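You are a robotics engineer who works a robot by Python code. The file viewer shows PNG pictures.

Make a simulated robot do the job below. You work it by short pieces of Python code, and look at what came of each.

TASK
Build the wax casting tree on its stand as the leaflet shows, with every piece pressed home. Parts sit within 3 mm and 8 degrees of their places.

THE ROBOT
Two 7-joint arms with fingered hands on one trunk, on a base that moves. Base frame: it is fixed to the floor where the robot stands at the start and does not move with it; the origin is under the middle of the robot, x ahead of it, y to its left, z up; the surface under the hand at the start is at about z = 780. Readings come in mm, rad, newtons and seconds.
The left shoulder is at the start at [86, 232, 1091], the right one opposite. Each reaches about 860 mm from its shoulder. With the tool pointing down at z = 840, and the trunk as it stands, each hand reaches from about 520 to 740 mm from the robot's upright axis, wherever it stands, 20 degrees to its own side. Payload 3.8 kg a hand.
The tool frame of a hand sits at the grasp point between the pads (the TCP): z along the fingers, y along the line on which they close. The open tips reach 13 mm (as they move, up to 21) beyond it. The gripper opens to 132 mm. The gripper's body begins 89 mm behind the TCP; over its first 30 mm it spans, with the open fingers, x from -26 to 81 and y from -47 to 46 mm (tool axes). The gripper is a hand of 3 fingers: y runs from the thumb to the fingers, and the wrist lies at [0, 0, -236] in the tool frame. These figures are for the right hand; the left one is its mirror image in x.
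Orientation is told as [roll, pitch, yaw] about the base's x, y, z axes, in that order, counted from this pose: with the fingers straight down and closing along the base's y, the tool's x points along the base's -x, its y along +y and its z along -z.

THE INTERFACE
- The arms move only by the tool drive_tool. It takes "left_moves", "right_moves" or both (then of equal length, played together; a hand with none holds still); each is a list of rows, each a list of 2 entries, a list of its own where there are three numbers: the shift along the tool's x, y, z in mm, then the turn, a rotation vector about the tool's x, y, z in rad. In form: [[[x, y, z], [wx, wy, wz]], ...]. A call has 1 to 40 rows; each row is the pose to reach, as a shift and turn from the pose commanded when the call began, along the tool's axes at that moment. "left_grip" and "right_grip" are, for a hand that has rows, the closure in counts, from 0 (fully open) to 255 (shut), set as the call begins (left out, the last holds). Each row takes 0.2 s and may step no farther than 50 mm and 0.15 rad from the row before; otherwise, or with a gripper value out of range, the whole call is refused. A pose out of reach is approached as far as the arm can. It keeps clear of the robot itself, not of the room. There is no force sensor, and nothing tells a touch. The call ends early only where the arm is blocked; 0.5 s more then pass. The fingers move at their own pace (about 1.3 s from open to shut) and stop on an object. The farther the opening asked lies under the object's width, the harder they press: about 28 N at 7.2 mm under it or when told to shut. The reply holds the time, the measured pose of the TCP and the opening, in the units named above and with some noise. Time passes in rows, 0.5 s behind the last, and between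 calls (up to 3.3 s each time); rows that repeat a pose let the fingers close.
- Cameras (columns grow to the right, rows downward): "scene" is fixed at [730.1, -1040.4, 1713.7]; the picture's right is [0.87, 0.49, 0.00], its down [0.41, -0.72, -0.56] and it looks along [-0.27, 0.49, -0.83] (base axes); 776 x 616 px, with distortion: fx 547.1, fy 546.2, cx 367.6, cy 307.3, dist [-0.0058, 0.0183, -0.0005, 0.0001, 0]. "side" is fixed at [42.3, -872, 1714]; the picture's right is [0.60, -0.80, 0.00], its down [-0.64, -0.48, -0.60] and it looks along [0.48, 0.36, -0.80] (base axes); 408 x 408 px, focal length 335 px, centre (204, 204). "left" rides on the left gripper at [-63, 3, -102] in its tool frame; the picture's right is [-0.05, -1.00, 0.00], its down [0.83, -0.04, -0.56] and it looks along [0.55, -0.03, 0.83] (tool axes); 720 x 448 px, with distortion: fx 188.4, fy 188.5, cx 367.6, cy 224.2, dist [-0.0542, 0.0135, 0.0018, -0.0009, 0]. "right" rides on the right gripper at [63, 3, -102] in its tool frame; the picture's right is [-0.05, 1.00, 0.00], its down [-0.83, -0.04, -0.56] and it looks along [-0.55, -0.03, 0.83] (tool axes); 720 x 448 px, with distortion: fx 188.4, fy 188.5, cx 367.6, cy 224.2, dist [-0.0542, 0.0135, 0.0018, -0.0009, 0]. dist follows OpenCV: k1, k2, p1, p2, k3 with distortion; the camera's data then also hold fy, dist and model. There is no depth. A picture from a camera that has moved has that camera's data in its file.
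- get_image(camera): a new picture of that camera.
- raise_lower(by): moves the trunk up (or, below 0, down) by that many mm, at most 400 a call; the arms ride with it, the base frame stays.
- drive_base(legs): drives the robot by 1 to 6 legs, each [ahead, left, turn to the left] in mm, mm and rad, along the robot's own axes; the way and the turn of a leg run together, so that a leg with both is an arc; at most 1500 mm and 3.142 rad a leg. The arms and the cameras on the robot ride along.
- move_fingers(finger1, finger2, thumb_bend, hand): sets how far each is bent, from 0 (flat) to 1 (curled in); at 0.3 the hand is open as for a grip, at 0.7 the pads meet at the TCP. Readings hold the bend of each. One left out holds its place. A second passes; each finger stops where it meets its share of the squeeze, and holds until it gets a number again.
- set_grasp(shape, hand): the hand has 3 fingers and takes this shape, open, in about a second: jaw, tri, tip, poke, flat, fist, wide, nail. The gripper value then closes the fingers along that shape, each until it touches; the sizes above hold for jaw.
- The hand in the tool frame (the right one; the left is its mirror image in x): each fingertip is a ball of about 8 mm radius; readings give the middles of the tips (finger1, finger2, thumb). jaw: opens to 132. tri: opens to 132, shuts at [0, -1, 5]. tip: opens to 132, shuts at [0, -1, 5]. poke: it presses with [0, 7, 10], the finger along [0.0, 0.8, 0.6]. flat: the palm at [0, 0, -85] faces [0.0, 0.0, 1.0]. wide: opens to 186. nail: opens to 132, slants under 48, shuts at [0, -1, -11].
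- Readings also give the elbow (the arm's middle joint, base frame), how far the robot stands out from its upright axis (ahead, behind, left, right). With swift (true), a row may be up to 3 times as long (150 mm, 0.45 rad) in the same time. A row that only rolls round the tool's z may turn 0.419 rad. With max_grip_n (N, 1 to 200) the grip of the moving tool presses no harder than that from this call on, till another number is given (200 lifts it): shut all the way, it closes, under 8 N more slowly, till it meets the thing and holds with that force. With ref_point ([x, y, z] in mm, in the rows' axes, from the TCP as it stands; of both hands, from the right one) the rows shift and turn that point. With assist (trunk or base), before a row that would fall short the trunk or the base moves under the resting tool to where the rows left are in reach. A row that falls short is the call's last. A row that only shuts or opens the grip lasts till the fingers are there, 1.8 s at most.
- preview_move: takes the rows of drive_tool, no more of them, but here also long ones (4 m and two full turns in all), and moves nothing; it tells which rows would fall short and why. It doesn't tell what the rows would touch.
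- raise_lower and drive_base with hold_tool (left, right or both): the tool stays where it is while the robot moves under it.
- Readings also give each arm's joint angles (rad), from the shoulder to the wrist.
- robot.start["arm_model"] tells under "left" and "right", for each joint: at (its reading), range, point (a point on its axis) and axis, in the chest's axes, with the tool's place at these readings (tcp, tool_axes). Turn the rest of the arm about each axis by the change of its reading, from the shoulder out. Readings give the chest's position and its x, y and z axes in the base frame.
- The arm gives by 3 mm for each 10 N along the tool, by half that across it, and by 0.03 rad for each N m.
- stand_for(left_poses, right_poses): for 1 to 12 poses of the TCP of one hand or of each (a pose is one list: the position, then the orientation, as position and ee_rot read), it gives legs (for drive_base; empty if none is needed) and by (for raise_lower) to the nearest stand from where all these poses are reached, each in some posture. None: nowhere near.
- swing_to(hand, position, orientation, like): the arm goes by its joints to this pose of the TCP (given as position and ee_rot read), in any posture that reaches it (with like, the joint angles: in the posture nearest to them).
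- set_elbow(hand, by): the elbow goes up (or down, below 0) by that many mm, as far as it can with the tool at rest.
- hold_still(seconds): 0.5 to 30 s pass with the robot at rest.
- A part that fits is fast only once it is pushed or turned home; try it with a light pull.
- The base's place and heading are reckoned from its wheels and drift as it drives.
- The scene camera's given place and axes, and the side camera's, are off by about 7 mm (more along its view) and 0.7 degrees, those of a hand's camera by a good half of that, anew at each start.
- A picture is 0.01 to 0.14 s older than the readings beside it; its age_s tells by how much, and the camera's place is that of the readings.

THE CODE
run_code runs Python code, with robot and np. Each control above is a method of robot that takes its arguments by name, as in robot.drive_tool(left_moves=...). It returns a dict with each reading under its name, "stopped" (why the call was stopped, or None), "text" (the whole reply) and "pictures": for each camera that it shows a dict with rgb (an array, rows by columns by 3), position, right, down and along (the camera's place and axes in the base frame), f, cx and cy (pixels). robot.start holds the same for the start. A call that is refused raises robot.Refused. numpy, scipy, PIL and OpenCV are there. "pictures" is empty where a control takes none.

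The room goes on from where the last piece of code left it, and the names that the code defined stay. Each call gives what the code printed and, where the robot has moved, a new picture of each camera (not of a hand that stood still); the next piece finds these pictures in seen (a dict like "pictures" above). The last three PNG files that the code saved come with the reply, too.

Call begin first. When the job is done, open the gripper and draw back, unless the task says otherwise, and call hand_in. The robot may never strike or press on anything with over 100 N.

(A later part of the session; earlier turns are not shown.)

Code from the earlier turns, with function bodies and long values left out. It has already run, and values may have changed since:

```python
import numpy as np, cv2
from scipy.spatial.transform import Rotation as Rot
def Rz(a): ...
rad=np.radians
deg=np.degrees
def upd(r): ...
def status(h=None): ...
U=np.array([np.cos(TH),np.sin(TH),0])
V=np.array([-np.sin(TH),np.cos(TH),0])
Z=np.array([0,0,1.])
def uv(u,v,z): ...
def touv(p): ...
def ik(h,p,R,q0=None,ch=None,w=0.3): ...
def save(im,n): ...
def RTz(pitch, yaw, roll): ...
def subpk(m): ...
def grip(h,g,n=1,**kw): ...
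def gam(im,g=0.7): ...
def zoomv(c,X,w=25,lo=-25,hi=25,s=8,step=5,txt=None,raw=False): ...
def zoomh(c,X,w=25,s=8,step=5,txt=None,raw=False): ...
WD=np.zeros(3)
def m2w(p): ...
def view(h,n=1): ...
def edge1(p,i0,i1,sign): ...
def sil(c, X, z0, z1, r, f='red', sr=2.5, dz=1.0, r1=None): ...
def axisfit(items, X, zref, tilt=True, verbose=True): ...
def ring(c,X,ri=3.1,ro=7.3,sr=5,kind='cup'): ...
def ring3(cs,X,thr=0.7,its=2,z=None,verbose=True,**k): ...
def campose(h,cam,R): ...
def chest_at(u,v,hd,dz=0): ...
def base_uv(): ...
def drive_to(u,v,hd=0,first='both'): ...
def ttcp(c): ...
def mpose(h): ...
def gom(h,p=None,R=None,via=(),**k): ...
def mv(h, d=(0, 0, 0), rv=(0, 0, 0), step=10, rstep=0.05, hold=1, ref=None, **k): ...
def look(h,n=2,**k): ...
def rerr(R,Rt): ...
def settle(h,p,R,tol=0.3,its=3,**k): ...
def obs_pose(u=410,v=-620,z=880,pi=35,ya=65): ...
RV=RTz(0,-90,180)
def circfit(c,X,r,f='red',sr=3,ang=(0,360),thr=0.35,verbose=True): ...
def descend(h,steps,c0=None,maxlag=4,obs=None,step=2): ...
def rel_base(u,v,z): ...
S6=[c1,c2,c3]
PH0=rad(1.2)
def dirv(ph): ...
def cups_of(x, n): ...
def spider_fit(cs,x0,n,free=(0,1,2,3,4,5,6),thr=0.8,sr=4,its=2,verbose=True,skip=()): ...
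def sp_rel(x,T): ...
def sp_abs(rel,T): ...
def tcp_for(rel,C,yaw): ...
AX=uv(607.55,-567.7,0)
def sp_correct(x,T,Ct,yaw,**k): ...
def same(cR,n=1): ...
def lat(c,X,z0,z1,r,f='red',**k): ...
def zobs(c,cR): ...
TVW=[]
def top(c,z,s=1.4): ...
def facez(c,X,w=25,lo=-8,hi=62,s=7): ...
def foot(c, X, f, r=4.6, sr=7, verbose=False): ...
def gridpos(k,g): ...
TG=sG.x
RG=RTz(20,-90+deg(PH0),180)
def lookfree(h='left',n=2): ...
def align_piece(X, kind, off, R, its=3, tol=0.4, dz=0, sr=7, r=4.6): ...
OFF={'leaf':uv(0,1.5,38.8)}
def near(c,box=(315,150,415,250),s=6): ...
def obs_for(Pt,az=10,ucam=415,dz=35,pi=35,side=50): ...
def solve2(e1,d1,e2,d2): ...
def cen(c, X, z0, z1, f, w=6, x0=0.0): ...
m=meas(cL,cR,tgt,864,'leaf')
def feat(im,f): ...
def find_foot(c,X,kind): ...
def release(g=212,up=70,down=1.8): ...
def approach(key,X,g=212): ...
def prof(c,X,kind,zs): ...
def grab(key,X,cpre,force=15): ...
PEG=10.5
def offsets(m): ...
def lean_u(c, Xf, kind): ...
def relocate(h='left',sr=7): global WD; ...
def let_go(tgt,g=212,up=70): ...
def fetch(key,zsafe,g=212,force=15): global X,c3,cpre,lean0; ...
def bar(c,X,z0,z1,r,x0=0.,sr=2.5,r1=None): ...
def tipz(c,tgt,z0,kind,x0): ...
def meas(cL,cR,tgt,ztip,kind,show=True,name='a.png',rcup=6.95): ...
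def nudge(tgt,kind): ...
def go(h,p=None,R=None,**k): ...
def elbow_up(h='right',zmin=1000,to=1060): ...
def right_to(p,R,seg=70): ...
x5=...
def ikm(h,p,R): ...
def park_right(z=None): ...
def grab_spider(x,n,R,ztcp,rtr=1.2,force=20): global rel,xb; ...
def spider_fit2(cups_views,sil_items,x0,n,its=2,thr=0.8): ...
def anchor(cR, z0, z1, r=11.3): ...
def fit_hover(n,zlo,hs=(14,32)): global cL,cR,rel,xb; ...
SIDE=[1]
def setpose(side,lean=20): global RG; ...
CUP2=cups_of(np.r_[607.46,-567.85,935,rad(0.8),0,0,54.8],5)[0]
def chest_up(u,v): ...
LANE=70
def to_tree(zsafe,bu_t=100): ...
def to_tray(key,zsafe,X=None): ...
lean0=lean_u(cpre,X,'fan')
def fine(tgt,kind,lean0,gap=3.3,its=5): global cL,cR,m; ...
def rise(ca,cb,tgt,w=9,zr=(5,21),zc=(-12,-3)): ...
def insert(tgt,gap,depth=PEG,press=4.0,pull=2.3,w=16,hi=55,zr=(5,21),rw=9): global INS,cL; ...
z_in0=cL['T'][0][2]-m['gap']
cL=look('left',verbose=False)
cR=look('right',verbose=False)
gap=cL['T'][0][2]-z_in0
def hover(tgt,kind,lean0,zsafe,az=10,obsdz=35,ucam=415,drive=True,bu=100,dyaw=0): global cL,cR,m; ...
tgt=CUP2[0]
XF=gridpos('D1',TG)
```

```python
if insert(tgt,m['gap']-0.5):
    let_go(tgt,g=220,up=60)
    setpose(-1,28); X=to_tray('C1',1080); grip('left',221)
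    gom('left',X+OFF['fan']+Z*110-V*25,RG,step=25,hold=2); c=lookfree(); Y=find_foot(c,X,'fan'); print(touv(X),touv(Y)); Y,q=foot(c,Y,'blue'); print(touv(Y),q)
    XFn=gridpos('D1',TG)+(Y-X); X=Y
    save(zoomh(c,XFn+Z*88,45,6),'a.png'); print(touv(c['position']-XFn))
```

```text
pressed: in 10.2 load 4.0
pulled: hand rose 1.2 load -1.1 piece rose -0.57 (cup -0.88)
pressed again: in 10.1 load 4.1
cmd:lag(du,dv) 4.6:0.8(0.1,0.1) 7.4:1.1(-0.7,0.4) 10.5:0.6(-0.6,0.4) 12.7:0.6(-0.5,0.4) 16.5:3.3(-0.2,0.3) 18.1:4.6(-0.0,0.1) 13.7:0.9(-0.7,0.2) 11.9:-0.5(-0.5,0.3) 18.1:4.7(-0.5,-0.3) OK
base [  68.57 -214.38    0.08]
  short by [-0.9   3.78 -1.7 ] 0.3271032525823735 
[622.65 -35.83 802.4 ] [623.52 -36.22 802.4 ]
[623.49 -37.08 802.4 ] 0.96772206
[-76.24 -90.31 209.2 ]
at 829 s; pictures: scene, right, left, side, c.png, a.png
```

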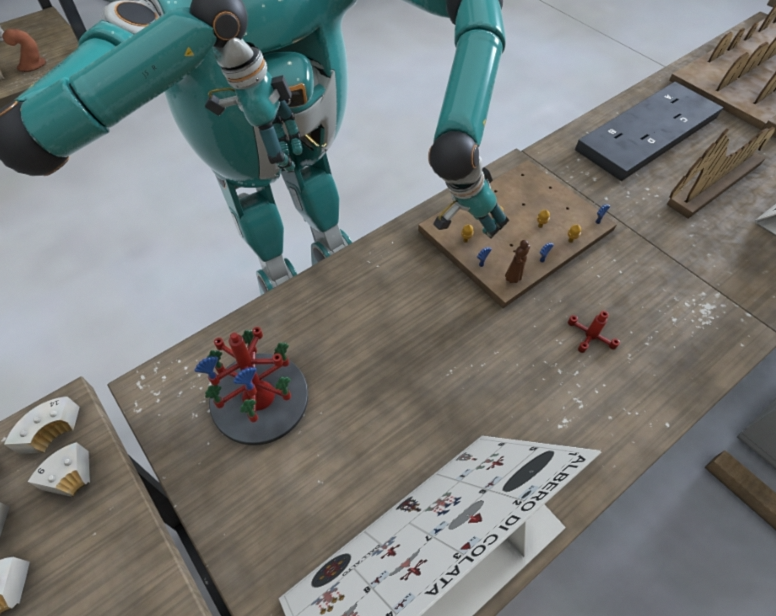

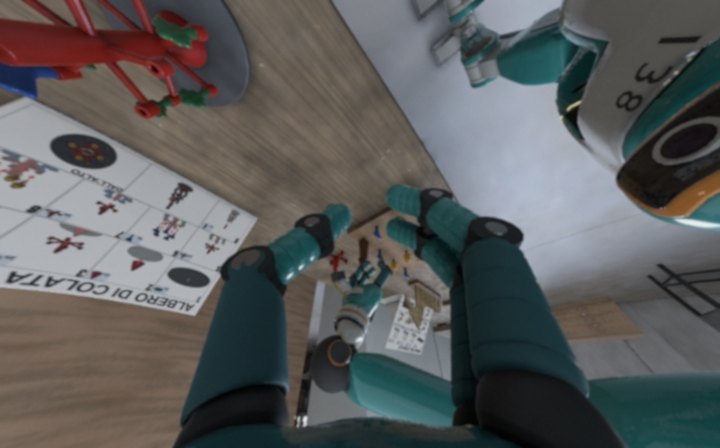

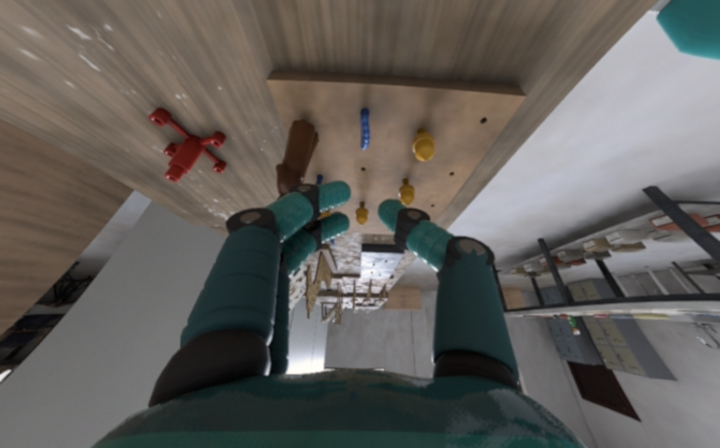

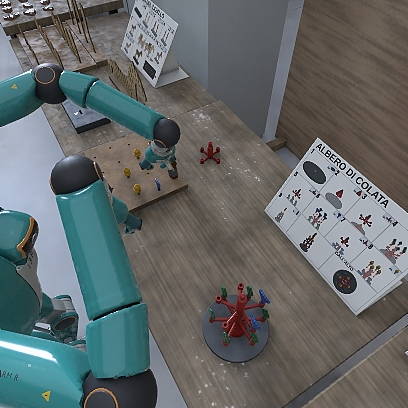

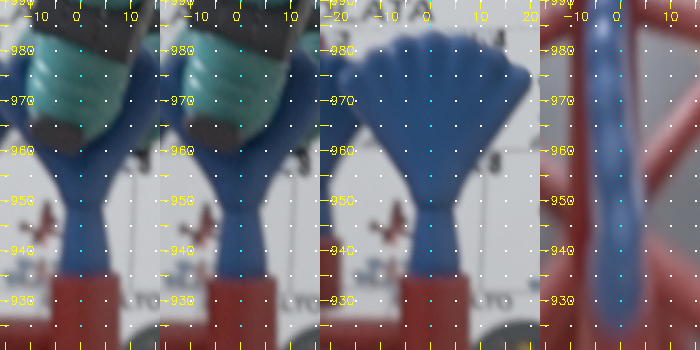

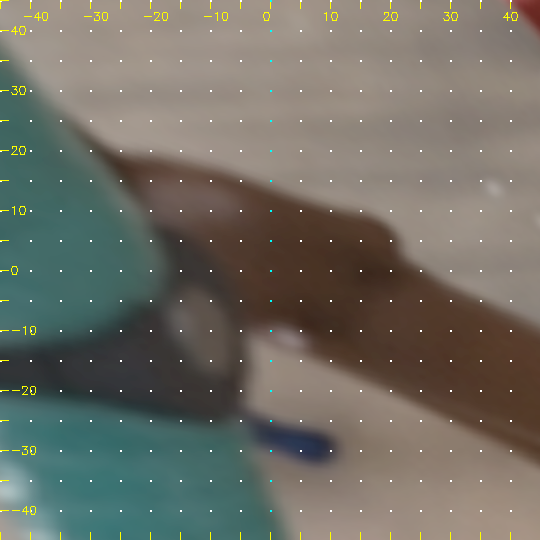

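```python
S_before=seen['scene']['rgb'].copy()
gom('left',X+OFF['fan']+Z*48-V*8,RG,step=15,hold=2)
X,c=align_piece(X,'fan',OFF['fan'],RG,dz=42,its=3,tol=0.8); assert X is not None
mv('left',X+OFF['fan']-c['T'][0],step=8,hold=2)
X,cpre=align_piece(X,'fan',OFF['fan'],RG,its=4,sr=4); assert X is not None
lean0=lean_u(cpre,X,'fan'); c3=grab('C1',X,cpre); save(np.hstack([gam(cpre['rgb'][100:330,200:520]),gam(c3['rgb'][100:330,200:520])]),'c.png')
mv('left',Z*30-V*15,step=10)
tgt=CUP2[4]; hover(tgt,'fan',lean0,1075,az=18,ucam=368,dyaw=-2)
```

```text
foot [621.55 -39.57 802.4 ] q 0.98 err [-4.91  7.74 -6.51] [-0.13  0.34  0.13]
 foot [622.27 -38.28 802.4 ] q 0.98 err [ 0.22  0.75 -1.1 ] [-0.07  0.44  0.16]
 foot [622.52 -37.22 802.4 ] q 0.98 err [0.17 1.1  1.16] [-0.11  0.33  0.17]
 foot [623.18 -38.37 802.4 ] q 0.98 err [-0.63 -1.28  0.39] [-0.13  0.42  0.05]
 foot [621.38 -39.06 802.4 ] q 0.98 err [ 0.37  0.43 -0.95] [-0.06  0.39  0.11]
closed 5.7 [[-13.0, 10.7, 4.7], [13.1, 11.1, 5.4], [-0.4, -10.2, 3.6]]
lifted [ 0.89  1.42 31.04] 5.7
base [ 108.08 -651.6     0.76]
relocate: coarse [-3.7  -3.64] shift [-5.02 -3.44 -0.85] mrad [  0.29  -0.46 -11.17] sd 0.36
  short by [ 0.98 -1.29 -3.2 ] 0.0572019995271493 
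L: cup -0.37(q0.95) peg -0.45 stem 0.10 | R: cup 0.10 peg -1.45 col -1.50 stem -0.10 tip 951.4 (952.5) => -0.11 1.37
lean 2.6 deg
L: cup -0.49(q0.81) peg -0.25 stem -0.30 | R: cup -0.00 peg 0.05 col 0.00 stem -0.05 tip 941.3 (942.3) => -0.23 -0.05
L: cup -0.46(q0.76) peg -0.25 stem -0.45 | R: cup -0.00 peg 0.15 col 0.10 stem 0.05 tip 937.3 (938.1) => -0.15 -0.15
gap 3.1 err 0.18 lean 0.5
at 857 s; pictures: scene, right, left, side, b.png, c.png, a.png
```

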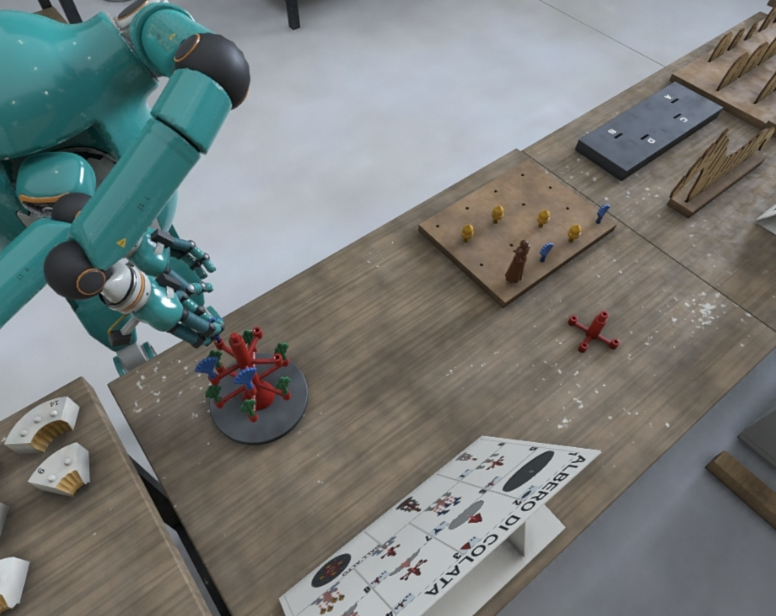

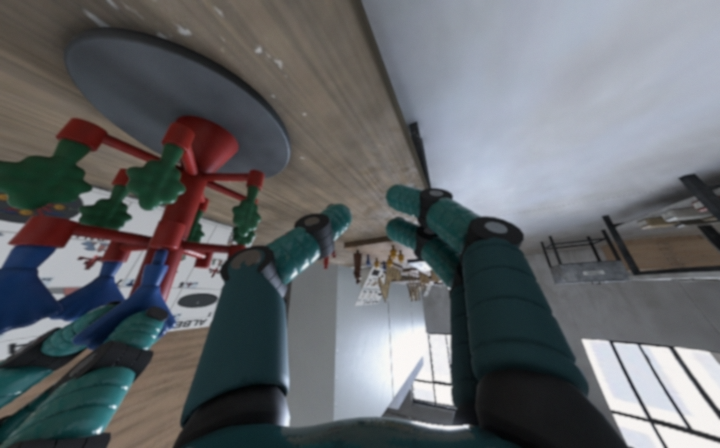

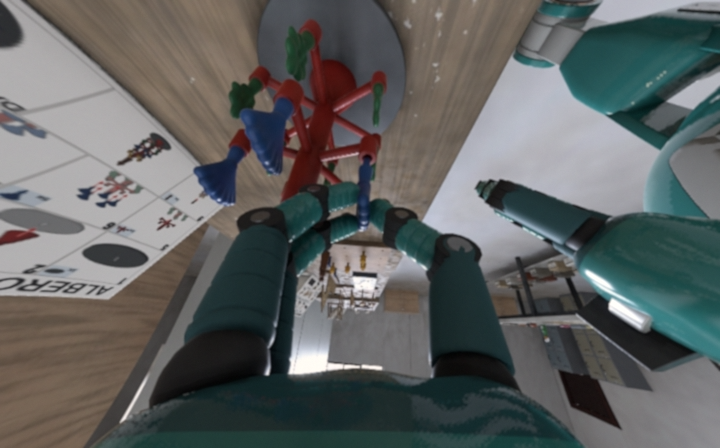

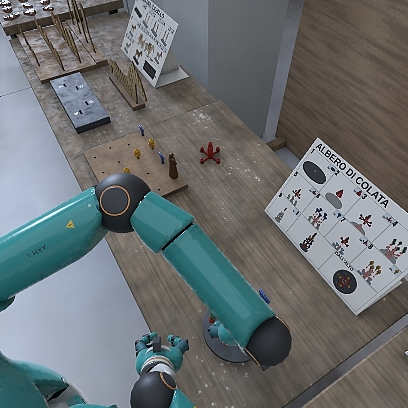

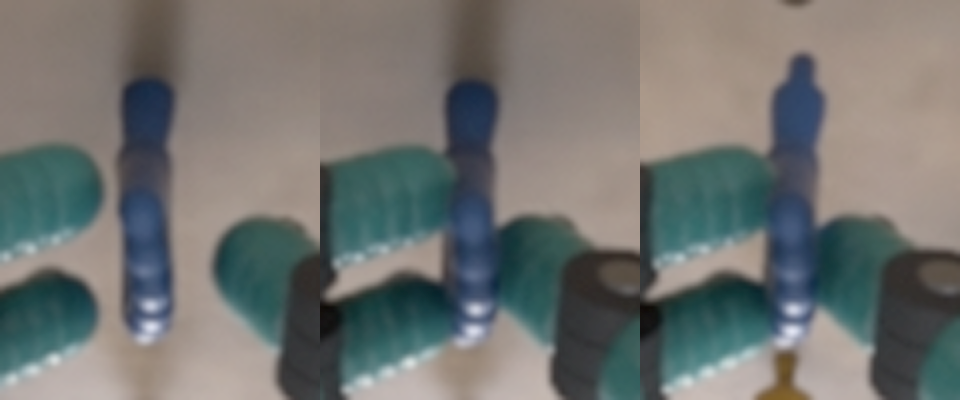

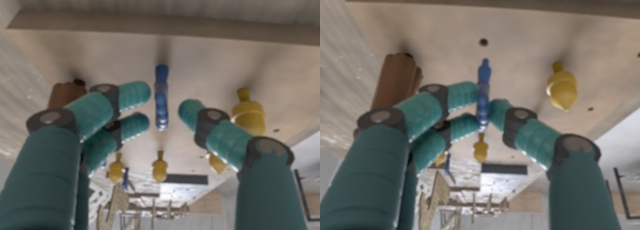

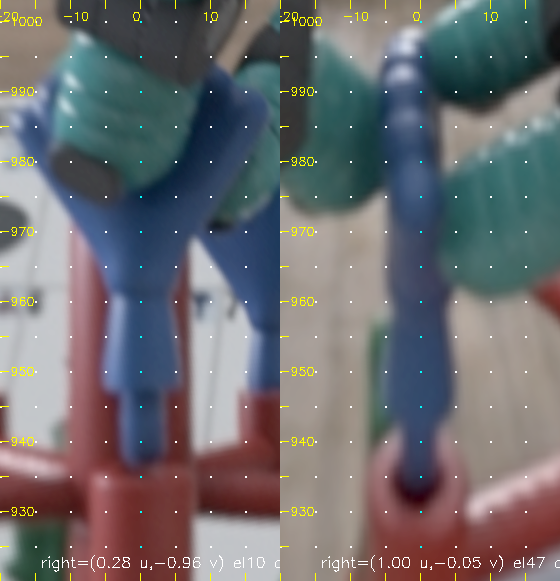

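```python
def to_tray(key,zsafe,X=None):
    X=gridpos(key,TG) if X is None else X; t=touv(X)
    p,R=mpose('left'); gom('left',p*[1,1,0]+Z*zsafe,step=25)
    gom('left',rel_base(520,130,zsafe)); park_right()
    p,R=mpose('left'); hv=70 if SIDE[0]>0 else 130
    if Rot.from_matrix(R.T@RG).magnitude()>2: gom('left',rel_base(520,130,zsafe),RTz(10,0,180))
    gom('left',rel_base(480,hv,zsafe),RG)
    bu=float(np.clip(t[0]-530,LANE,140)); bv=t[1]-(70 if SIDE[0]>0 else 170); drive_to(LANE,bv)
    if bu>LANE+25: drive_to(bu,bv)
    return X
if insert(tgt,m['gap']-0.8):
    let_go(tgt,g=221,up=60)
    setpose(1,24); fetch('D4',1080,g=216)
    tgt=CUP2[2]; hover(tgt,'fan',lean0,1080,az=-3,ucam=415)
```

```text
pressed: in 10.7 load 3.9
pulled: hand rose 1.3 load -1.0 piece rose -0.40 (cup -0.65)
pressed again: in 10.3 load 4.4
cmd:lag(du,dv) 3.5:-0.2(-1.0,0.1) 5.2:0.2(-1.0,0.2) 8.5:-0.5(-0.9,0.1) 10.4:0.5(-0.2,0.7) 15.3:2.7(-0.7,-0.5) 16.9:3.9(-0.6,-0.5) 12.4:0.5(-0.6,-0.1) 10.6:-1.0(-0.4,-0.4) 16.9:4.3(-0.7,-0.4) OK
  short by [-1.02 -2.19 -2.6 ] 0.2885639473753727 
base [ 75.57 174.99  -0.79]
STOPPED: stopped in leg 1: the robot was blocked (the scanner: something stands in the base's way); the commanded pose is now the measured one
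base [132.33 189.38  -0.84]
expected [684.81 255.25 802.4 ] found [686.8  251.37 802.4 ]
 foot [686.9  251.21 802.4 ] q 0.98 err [ 0.56 -3.41 -6.44] [ 0.24  0.34 -0.  ]
 foot [688.01 251.29 802.4 ] q 0.98 err [1.35 0.31 0.6 ] [ 0.25  0.32 -0.07]
 foot [685.77 251.81 802.4 ] q 0.98 err [-0.78 -0.65 -0.37] [ 0.15  0.28 -0.07]
 foot [687.52 251.71 802.4 ] q 0.98 err [0.68 0.53 1.26] [ 0.24  0.35 -0.01]
 foot [687.84 251.15 802.4 ] q 0.98 err [-0.06  0.94 -0.01] [ 0.2   0.31 -0.07]
 foot [687.64 252.11 802.4 ] q 0.98 err [ 0.1  -1.03 -1.19] [0.18 0.32 0.03]
 foot [688.1  252.06 802.4 ] q 0.98 err [-0.56 -0.    0.7 ] [ 0.31  0.33 -0.04]
closed 3.4 [[-11.9, 10.5, 5.3], [12.2, 11.1, 5.1], [-0.6, -9.4, 4.0]]
lifted [-0.78 -0.38 29.17] 3.4
base [ 71.86 147.87  -0.79]
base [  98.44 -528.01   -0.79]
relocate: coarse [-2.72 -2.64] shift [-2.34 -3.49 -0.41] mrad [ 2.   -0.94 -5.42] sd 0.28
L: cup 0.02(q0.94) peg 2.35 stem 2.05 | R: cup -0.10 peg -0.95 col -2.15 stem -0.65 tip 951.6 (951.4) => -2.23 0.85
lean -0.9 deg
L: cup -0.01(q0.92) peg -0.05 stem -0.10 | R: cup -0.10 peg 0.15 col -1.05 stem -0.15 tip 941.9 (942.0) => 0.05 -0.10
L: cup -0.19(q0.80) peg 0.00 stem 0.05 | R: cup -0.10 peg -0.15 col -1.10 stem -0.15 tip 938.1 (938.2) => -0.21 0.05
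gap 3.2 err 0.22 lean -0.3
at 929 s; pictures: scene, right, left, side, c.png, b.png, a.png
```

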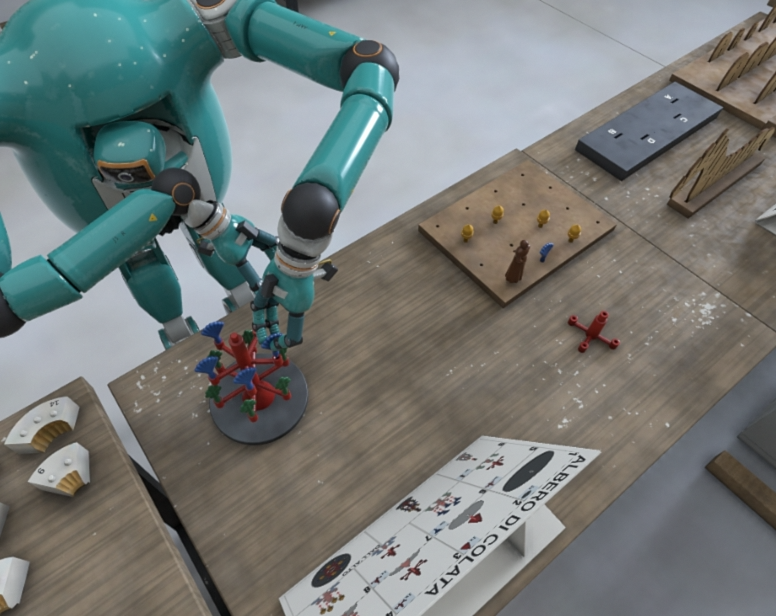

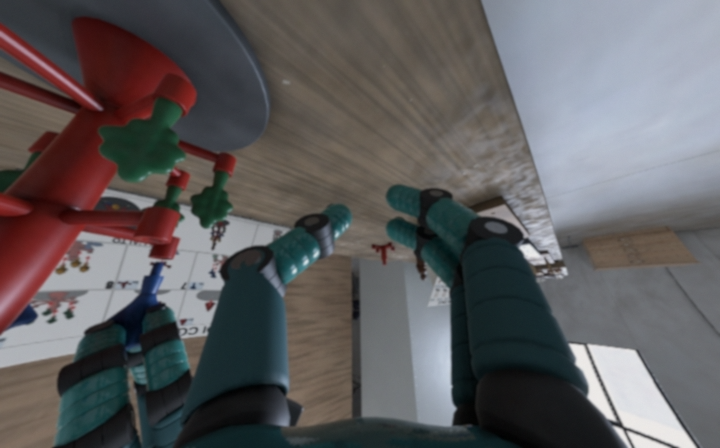

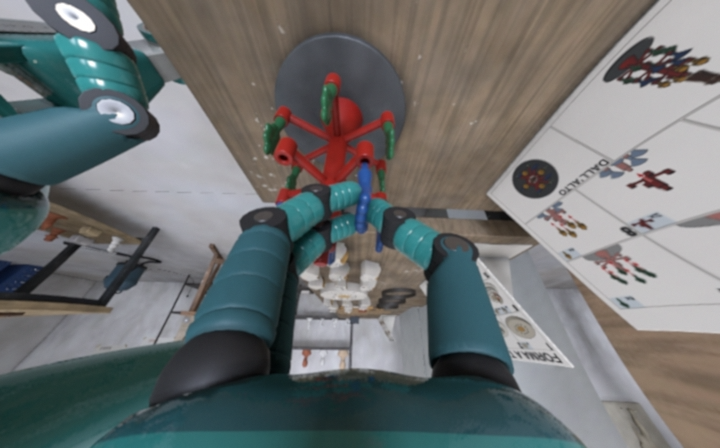

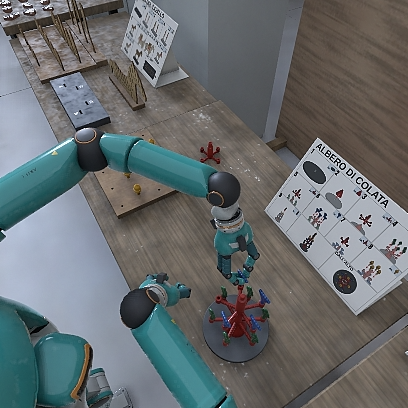

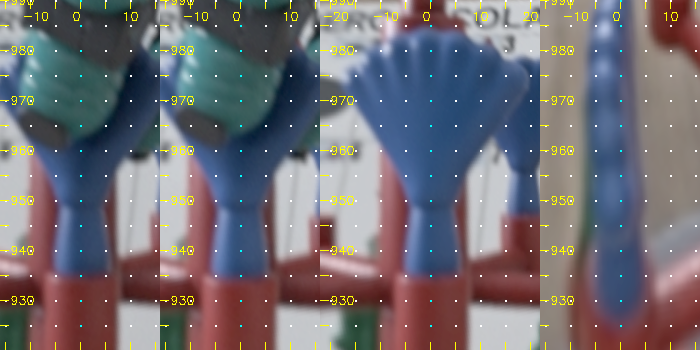

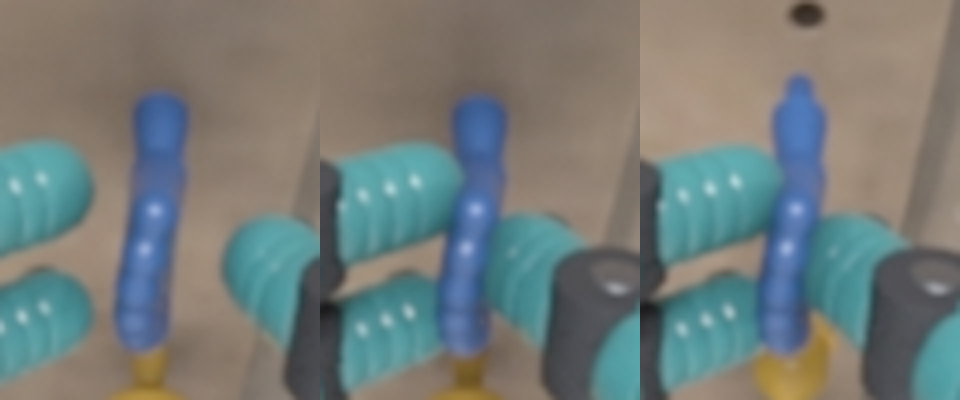

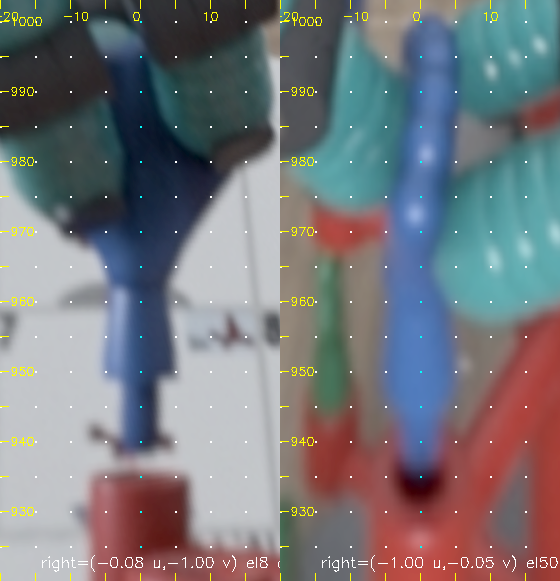

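```python
def to_tray(key,zsafe,X=None):
    X=gridpos(key,TG) if X is None else X; t=touv(X)
    p,R=mpose('left'); gom('left',p*[1,1,0]+Z*zsafe,step=25)
    gom('left',rel_base(520,130,zsafe)); park_right()
    p,R=mpose('left'); hv=70 if SIDE[0]>0 else 130
    if Rot.from_matrix(R.T@RG).magnitude()>2: gom('left',rel_base(520,130,zsafe),RTz(10,0,180))
    gom('left',rel_base(480,hv,zsafe),RG)
    bu=float(np.clip(t[0]-530,LANE,115)); bv=t[1]-(110 if SIDE[0]>0 else 170); drive_to(LANE,bv)
    if bu>LANE+25: drive_to(bu,bv)
    return X
if insert(tgt,m['gap']):
    let_go(tgt,g=221,up=60)
    fetch('D2',1080,g=216)
    tgt=CUP2[3]; hover(tgt,'fan',lean0,1080,az=6,ucam=385,bu=80)
```

```text
pressed: in 11.1 load 4.1
pulled: hand rose 1.2 load -1.1 piece rose -0.45 (cup -0.95)
pressed again: in 10.9 load 4.3
cmd:lag(du,dv) 4.4:0.4(0.0,-0.0) 6.8:0.2(-0.0,-0.1) 9.4:0.6(-0.1,-0.2) 12.6:-0.0(-0.1,-0.1) 15.7:1.9(-0.2,-0.3) 17.9:3.7(-0.4,0.1) 18.8:4.4(-0.3,-0.1) 14.2:0.6(-0.4,-0.2) 12.4:-0.8(-0.9,0.0) 18.8:4.6(-0.2,0.1) OK
  short by [-1.35  2.85  0.2 ] 0.1382314897351833 
base [ 74.28 -37.96  -0.15]
base [112.68 -28.73  -0.04]
expected [689.58  75.89 802.4 ] found [693.12  70.07 802.4 ]
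 foot [693.17  70.53 802.4 ] q 0.97 err [ 3.83 -5.01 -4.81] [-0.13 -0.08  0.27]
 foot [694.45  69.42 802.4 ] q 0.97 err [-0.4   0.05 -0.95] [-0.19 -0.1   0.24]
 foot [693.97  70.38 802.4 ] q 0.98 err [ 0.61 -0.33  1.36] [-0.09 -0.07  0.21]
 foot [694.05  69.69 802.4 ] q 0.98 err [ 0.04  0.48 -0.34] [-0.03 -0.19  0.17]
closed 3.3 [[-12.2, 10.4, 4.5], [11.7, 10.7, 5.0], [0.6, -7.6, 4.6]]
lifted [-0.89  2.21 29.86] 3.3
  short by [ 1.9  1.  -2.3] 0.37669410956597005 
  short by [-2.95 -0.37  3.4 ] 0.1986354378384027 
base [ 71.94 -70.89   0.02]
base [  76.49 -537.6    -0.44]
relocate: coarse [-1.78 -1.02] shift [-2.64 -1.71 -0.67] mrad [ 1.54 -3.4  -4.66] sd 0.30
  short by [ 0.12 -2.46 -1.85] 0.39823300098674147 
L: cup -0.00(q0.96) peg -1.60 stem -1.85 | R: cup -0.20 peg -5.40 col -2.15 stem -3.80 tip nan (951.1) => 1.68 4.40
lean -0.2 deg
L: cup 0.06(q0.95) peg -1.75 stem -0.85 | R: cup -0.15 peg 4.90 col 2.15 stem 4.50 tip 941.4 (941.9) => 1.51 -4.85
Traceback (most recent call last):
  File "code91", line 15, in <module>
    tgt=CUP2[3]; hover(tgt,'fan',lean0,1080,az=6,ucam=385,bu=80)
                 ~~~~~^^^^^^^^^^^^^^^^^^^^^^^^^^^^^^^^^^^^^^^^^^
  File "code87", line 15, in hover
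    fine(tgt,kind,lean0)
    ~~~~^^^^^^^^^^^^^^^^
  File "code84", line 7, in fine
    m['gap']=zt-tgt[2]; d=solve2(m['eL'],m['dL'],m['eR'],m['dR']); assert np.linalg.norm(d)<4; m['err']=np.linalg.norm(d)
                                                                          ^^^^^^^^^^^^^^^^^^^
AssertionError
at 987 s; pictures: scene, right, left, side, c.png, b.png, a.png
```

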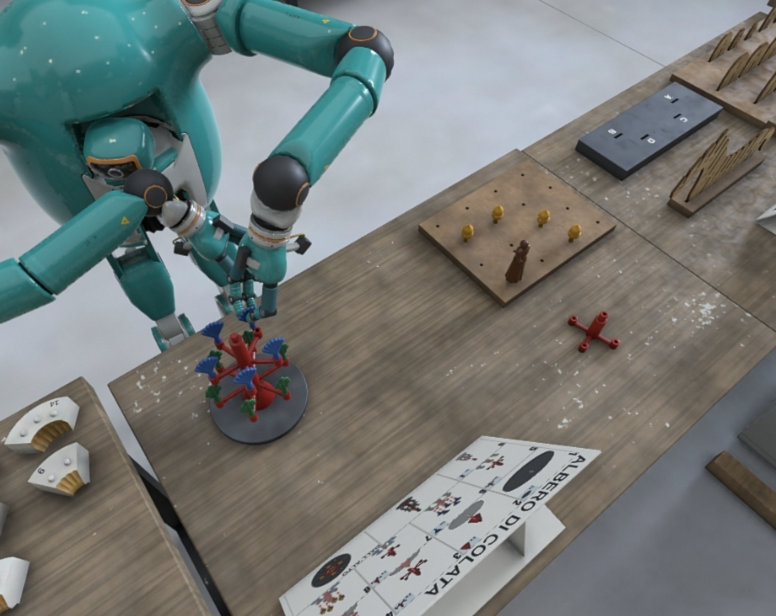

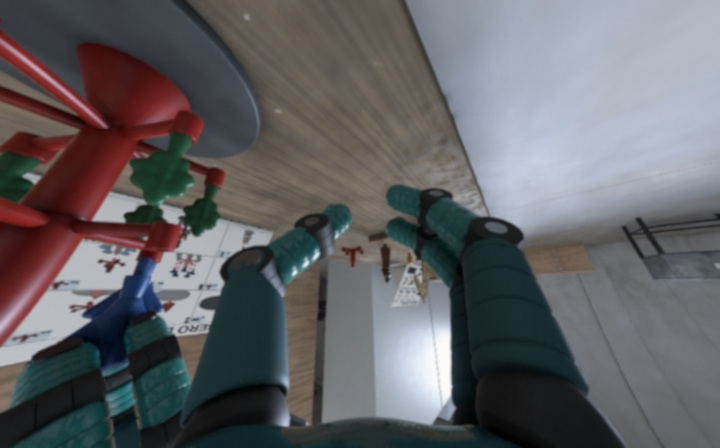

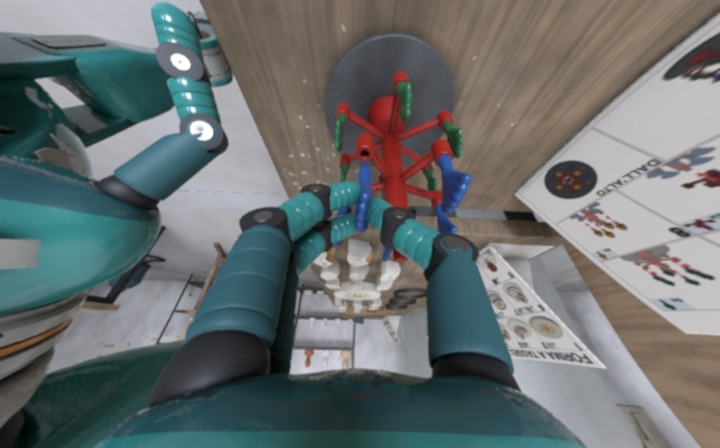

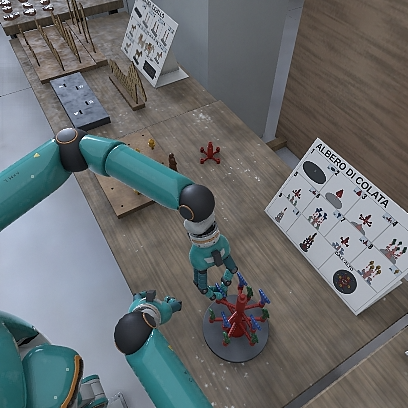

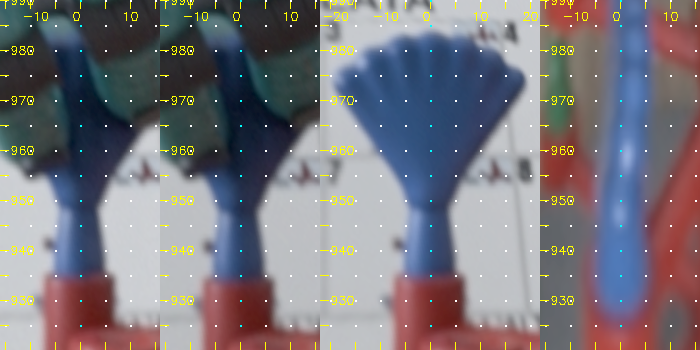

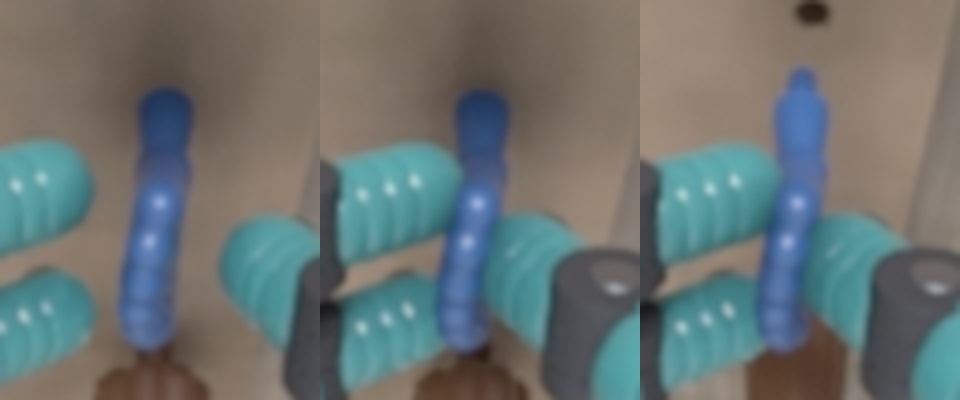

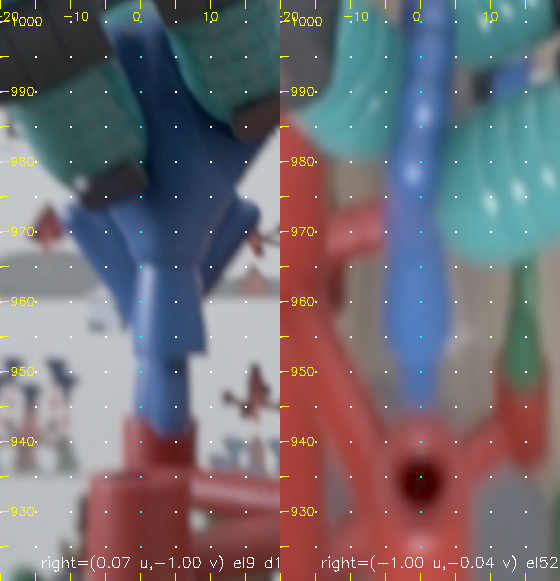

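```python
mv('left',solve2(m['eL'],0.4,m['eR'],-4.4),hold=2)
p,Ro=obs_for(tgt,17,385,35); print(ikm('right',p,Ro)); right_to(p,Ro)
cL=look('left',verbose=False); cR=look('right',verbose=False); zt=cL['T'][0][2]-OFF['fan'][2]-PEG+1.2; m=meas(cL,cR,tgt,zt,'fan')
if abs(m['dR'])<2 and abs(m['dL'])<2: fine(tgt,'fan',lean0)
```

```text
([1.37, 0.76, -1.29, 2.21, 0.99, -1.04, -0.93], np.float64(0.0), np.float64(0.3))
L: cup 0.02(q0.86) peg -0.55 stem -0.85 | R: cup 0.20 peg 0.55 col 0.05 stem 0.40 tip 941.1 (940.8) => 0.67 -0.30
L: cup 0.04(q0.86) peg -0.50 stem -0.80 | R: cup 0.20 peg 0.60 col 0.05 stem 0.40 tip 941.1 (940.8) => 0.64 -0.33
L: cup 0.15(q0.81) peg 0.50 stem -0.10 | R: cup -0.60 peg -0.70 col -1.25 stem 0.00 tip 937.4 (938.7) => -0.15 0.10
gap 3.7 err 0.16 lean 0.6
at 989 s; pictures: scene, right, left, side, a.png
```

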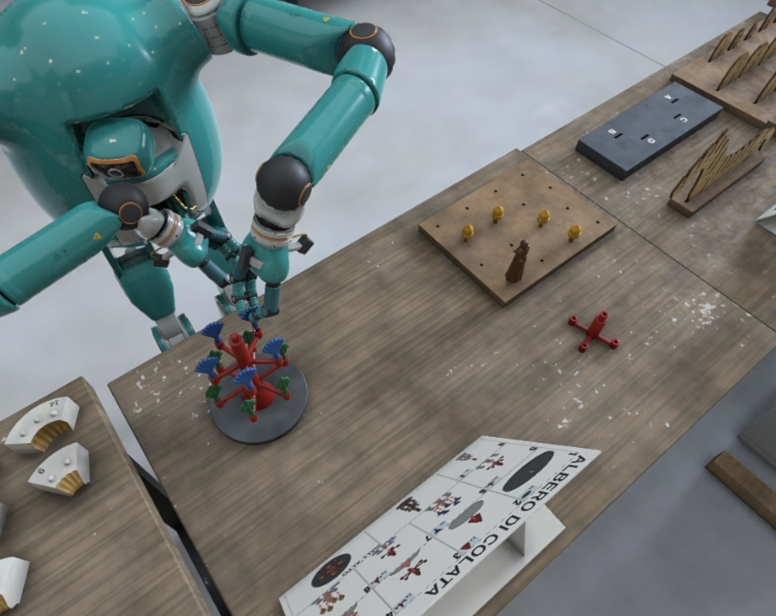

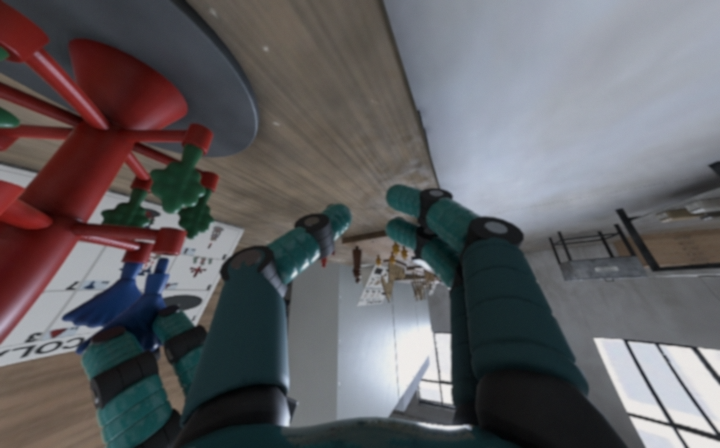

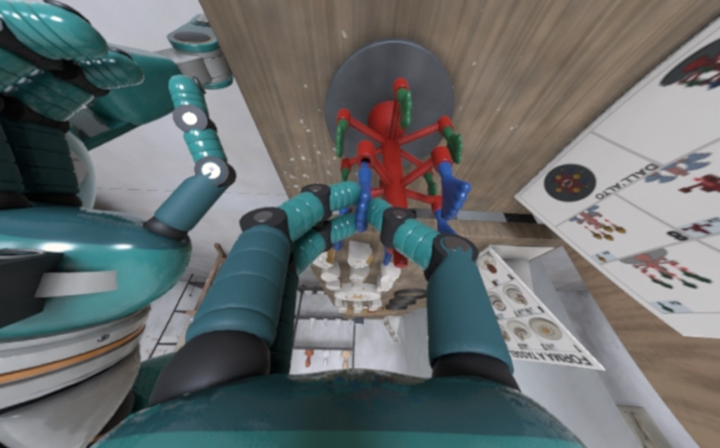

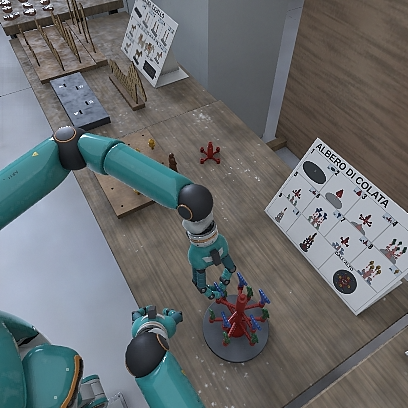

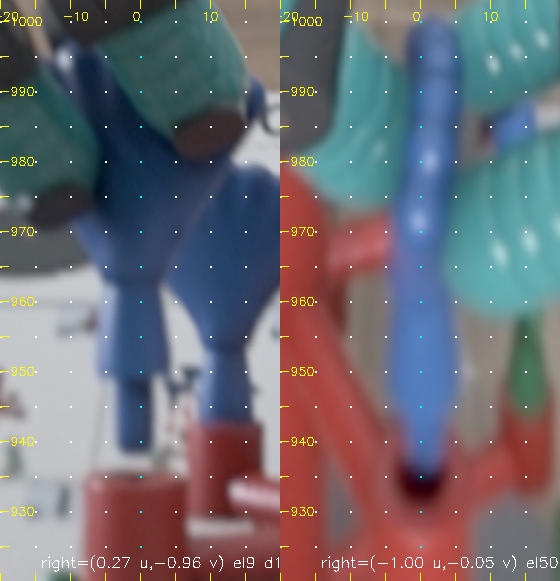

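```python
import inspect
ok=insert(tgt,m['gap'])
print(ok)
if ok: let_go(tgt,g=221,up=60)
status()
```

```text
pressed: in 10.6 load 4.0
pulled: hand rose 1.0 load -1.3 piece rose -0.13 (cup -0.20)
pressed again: in 10.5 load 4.1
cmd:lag(du,dv) 4.9:1.1(0.2,0.2) 8.0:0.3(-0.1,-0.4) 10.0:0.3(0.2,-0.3) 12.7:0.3(0.2,-0.3) 16.6:2.5(-0.1,-0.7) 18.6:4.3(0.1,-0.6) 14.2:0.4(0.0,-0.5) 12.4:-0.9(0.2,-0.6) 18.6:4.4(-0.0,-0.5) OK
True
left [ 361.7 -653.4 1033.1] rot deg [-0.57 23.95 72.14] open 17.9 q [ 1.68  0.85 -1.26  1.57  1.88 -1.23 -2.06] elb [ 313.8 -267.1 1232.9]
right [ 239.5 -567.3  923.5] rot deg [  0.17 -35.52  47.44] open 21.9 q [ 1.24  0.72 -1.17  2.21  0.96 -1.14 -1.  ] elb [  53.9 -952.  1090.5]
t 1003.5 base [-114.2, -503.4, -0.345] chest [-125.9, -498.7, 1178.1] trunk [-476.0, 5.0] out [558.0, 280.0, 428.0, 427.0]
at 1003 s; pictures: scene, left, side, c.png
```

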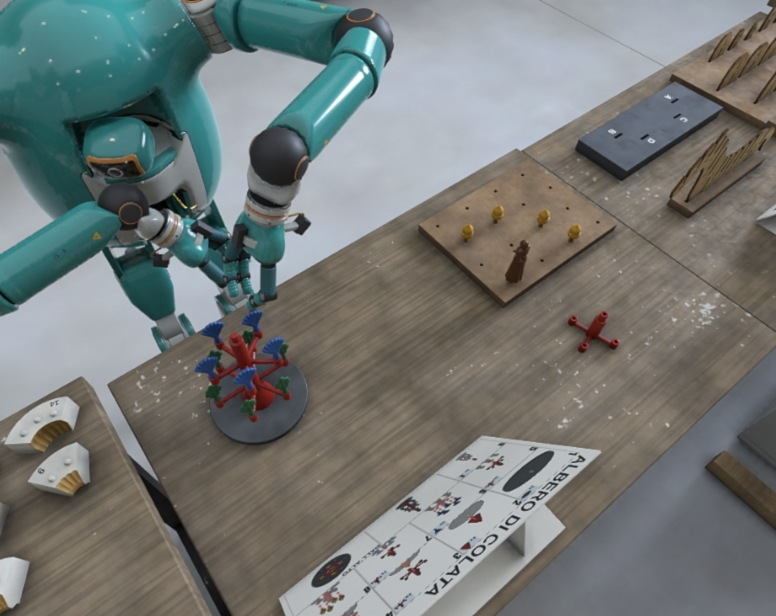

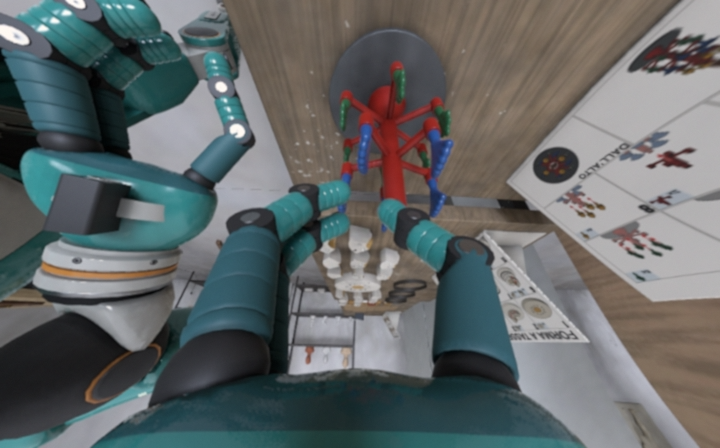

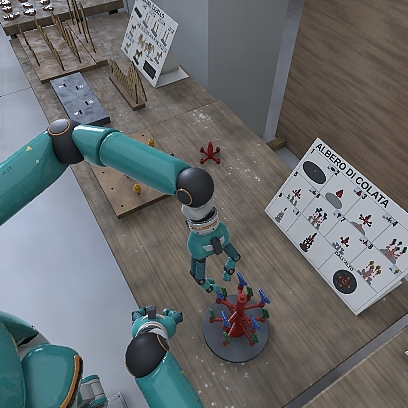

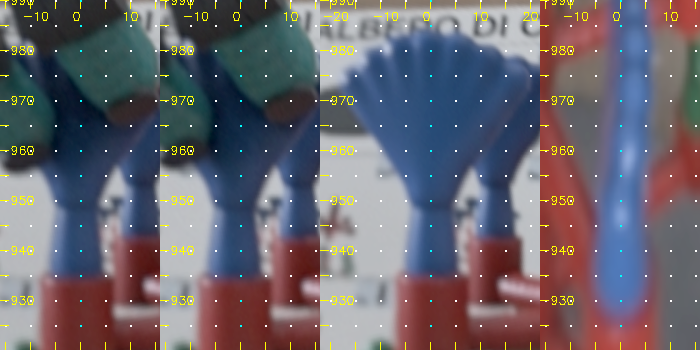

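```python
p,R=mpose('left'); gom('left',p*[1,1,0]+Z*1075,step=20)
pc,Rc=campose('left',AX+Z*1175,RV); print(touv(pc),ikm('left',pc,Rc))
gom('left',pc,Rc,step=25,hold=2)
c=look('left'); c_top2=c
print(spider_fit([c],[AX@U,AX@V,935,PH0-np.pi/2*0+x5[3]*0,0,0,55],5,free=(0,1,3)) if False else '')
a=zoomh(c,AX+Z*975,95,5,step=10); save(a,'a.png')
save(near(c,(270,20,470,200),5),'b.png')
```

```text
[ 610.55 -630.7  1073.  ] ([2.02, 0.13, -1.38, 0.55, 1.82, -1.68, -2.28], np.float64(0.0), np.float64(0.32))
reg left 243 32 med 0.34 dx [ 1.39 -0.38  0.    3.04  1.47  2.67] sd 0.23
at 1006 s; pictures: scene, left, side, a.png, b.png
```

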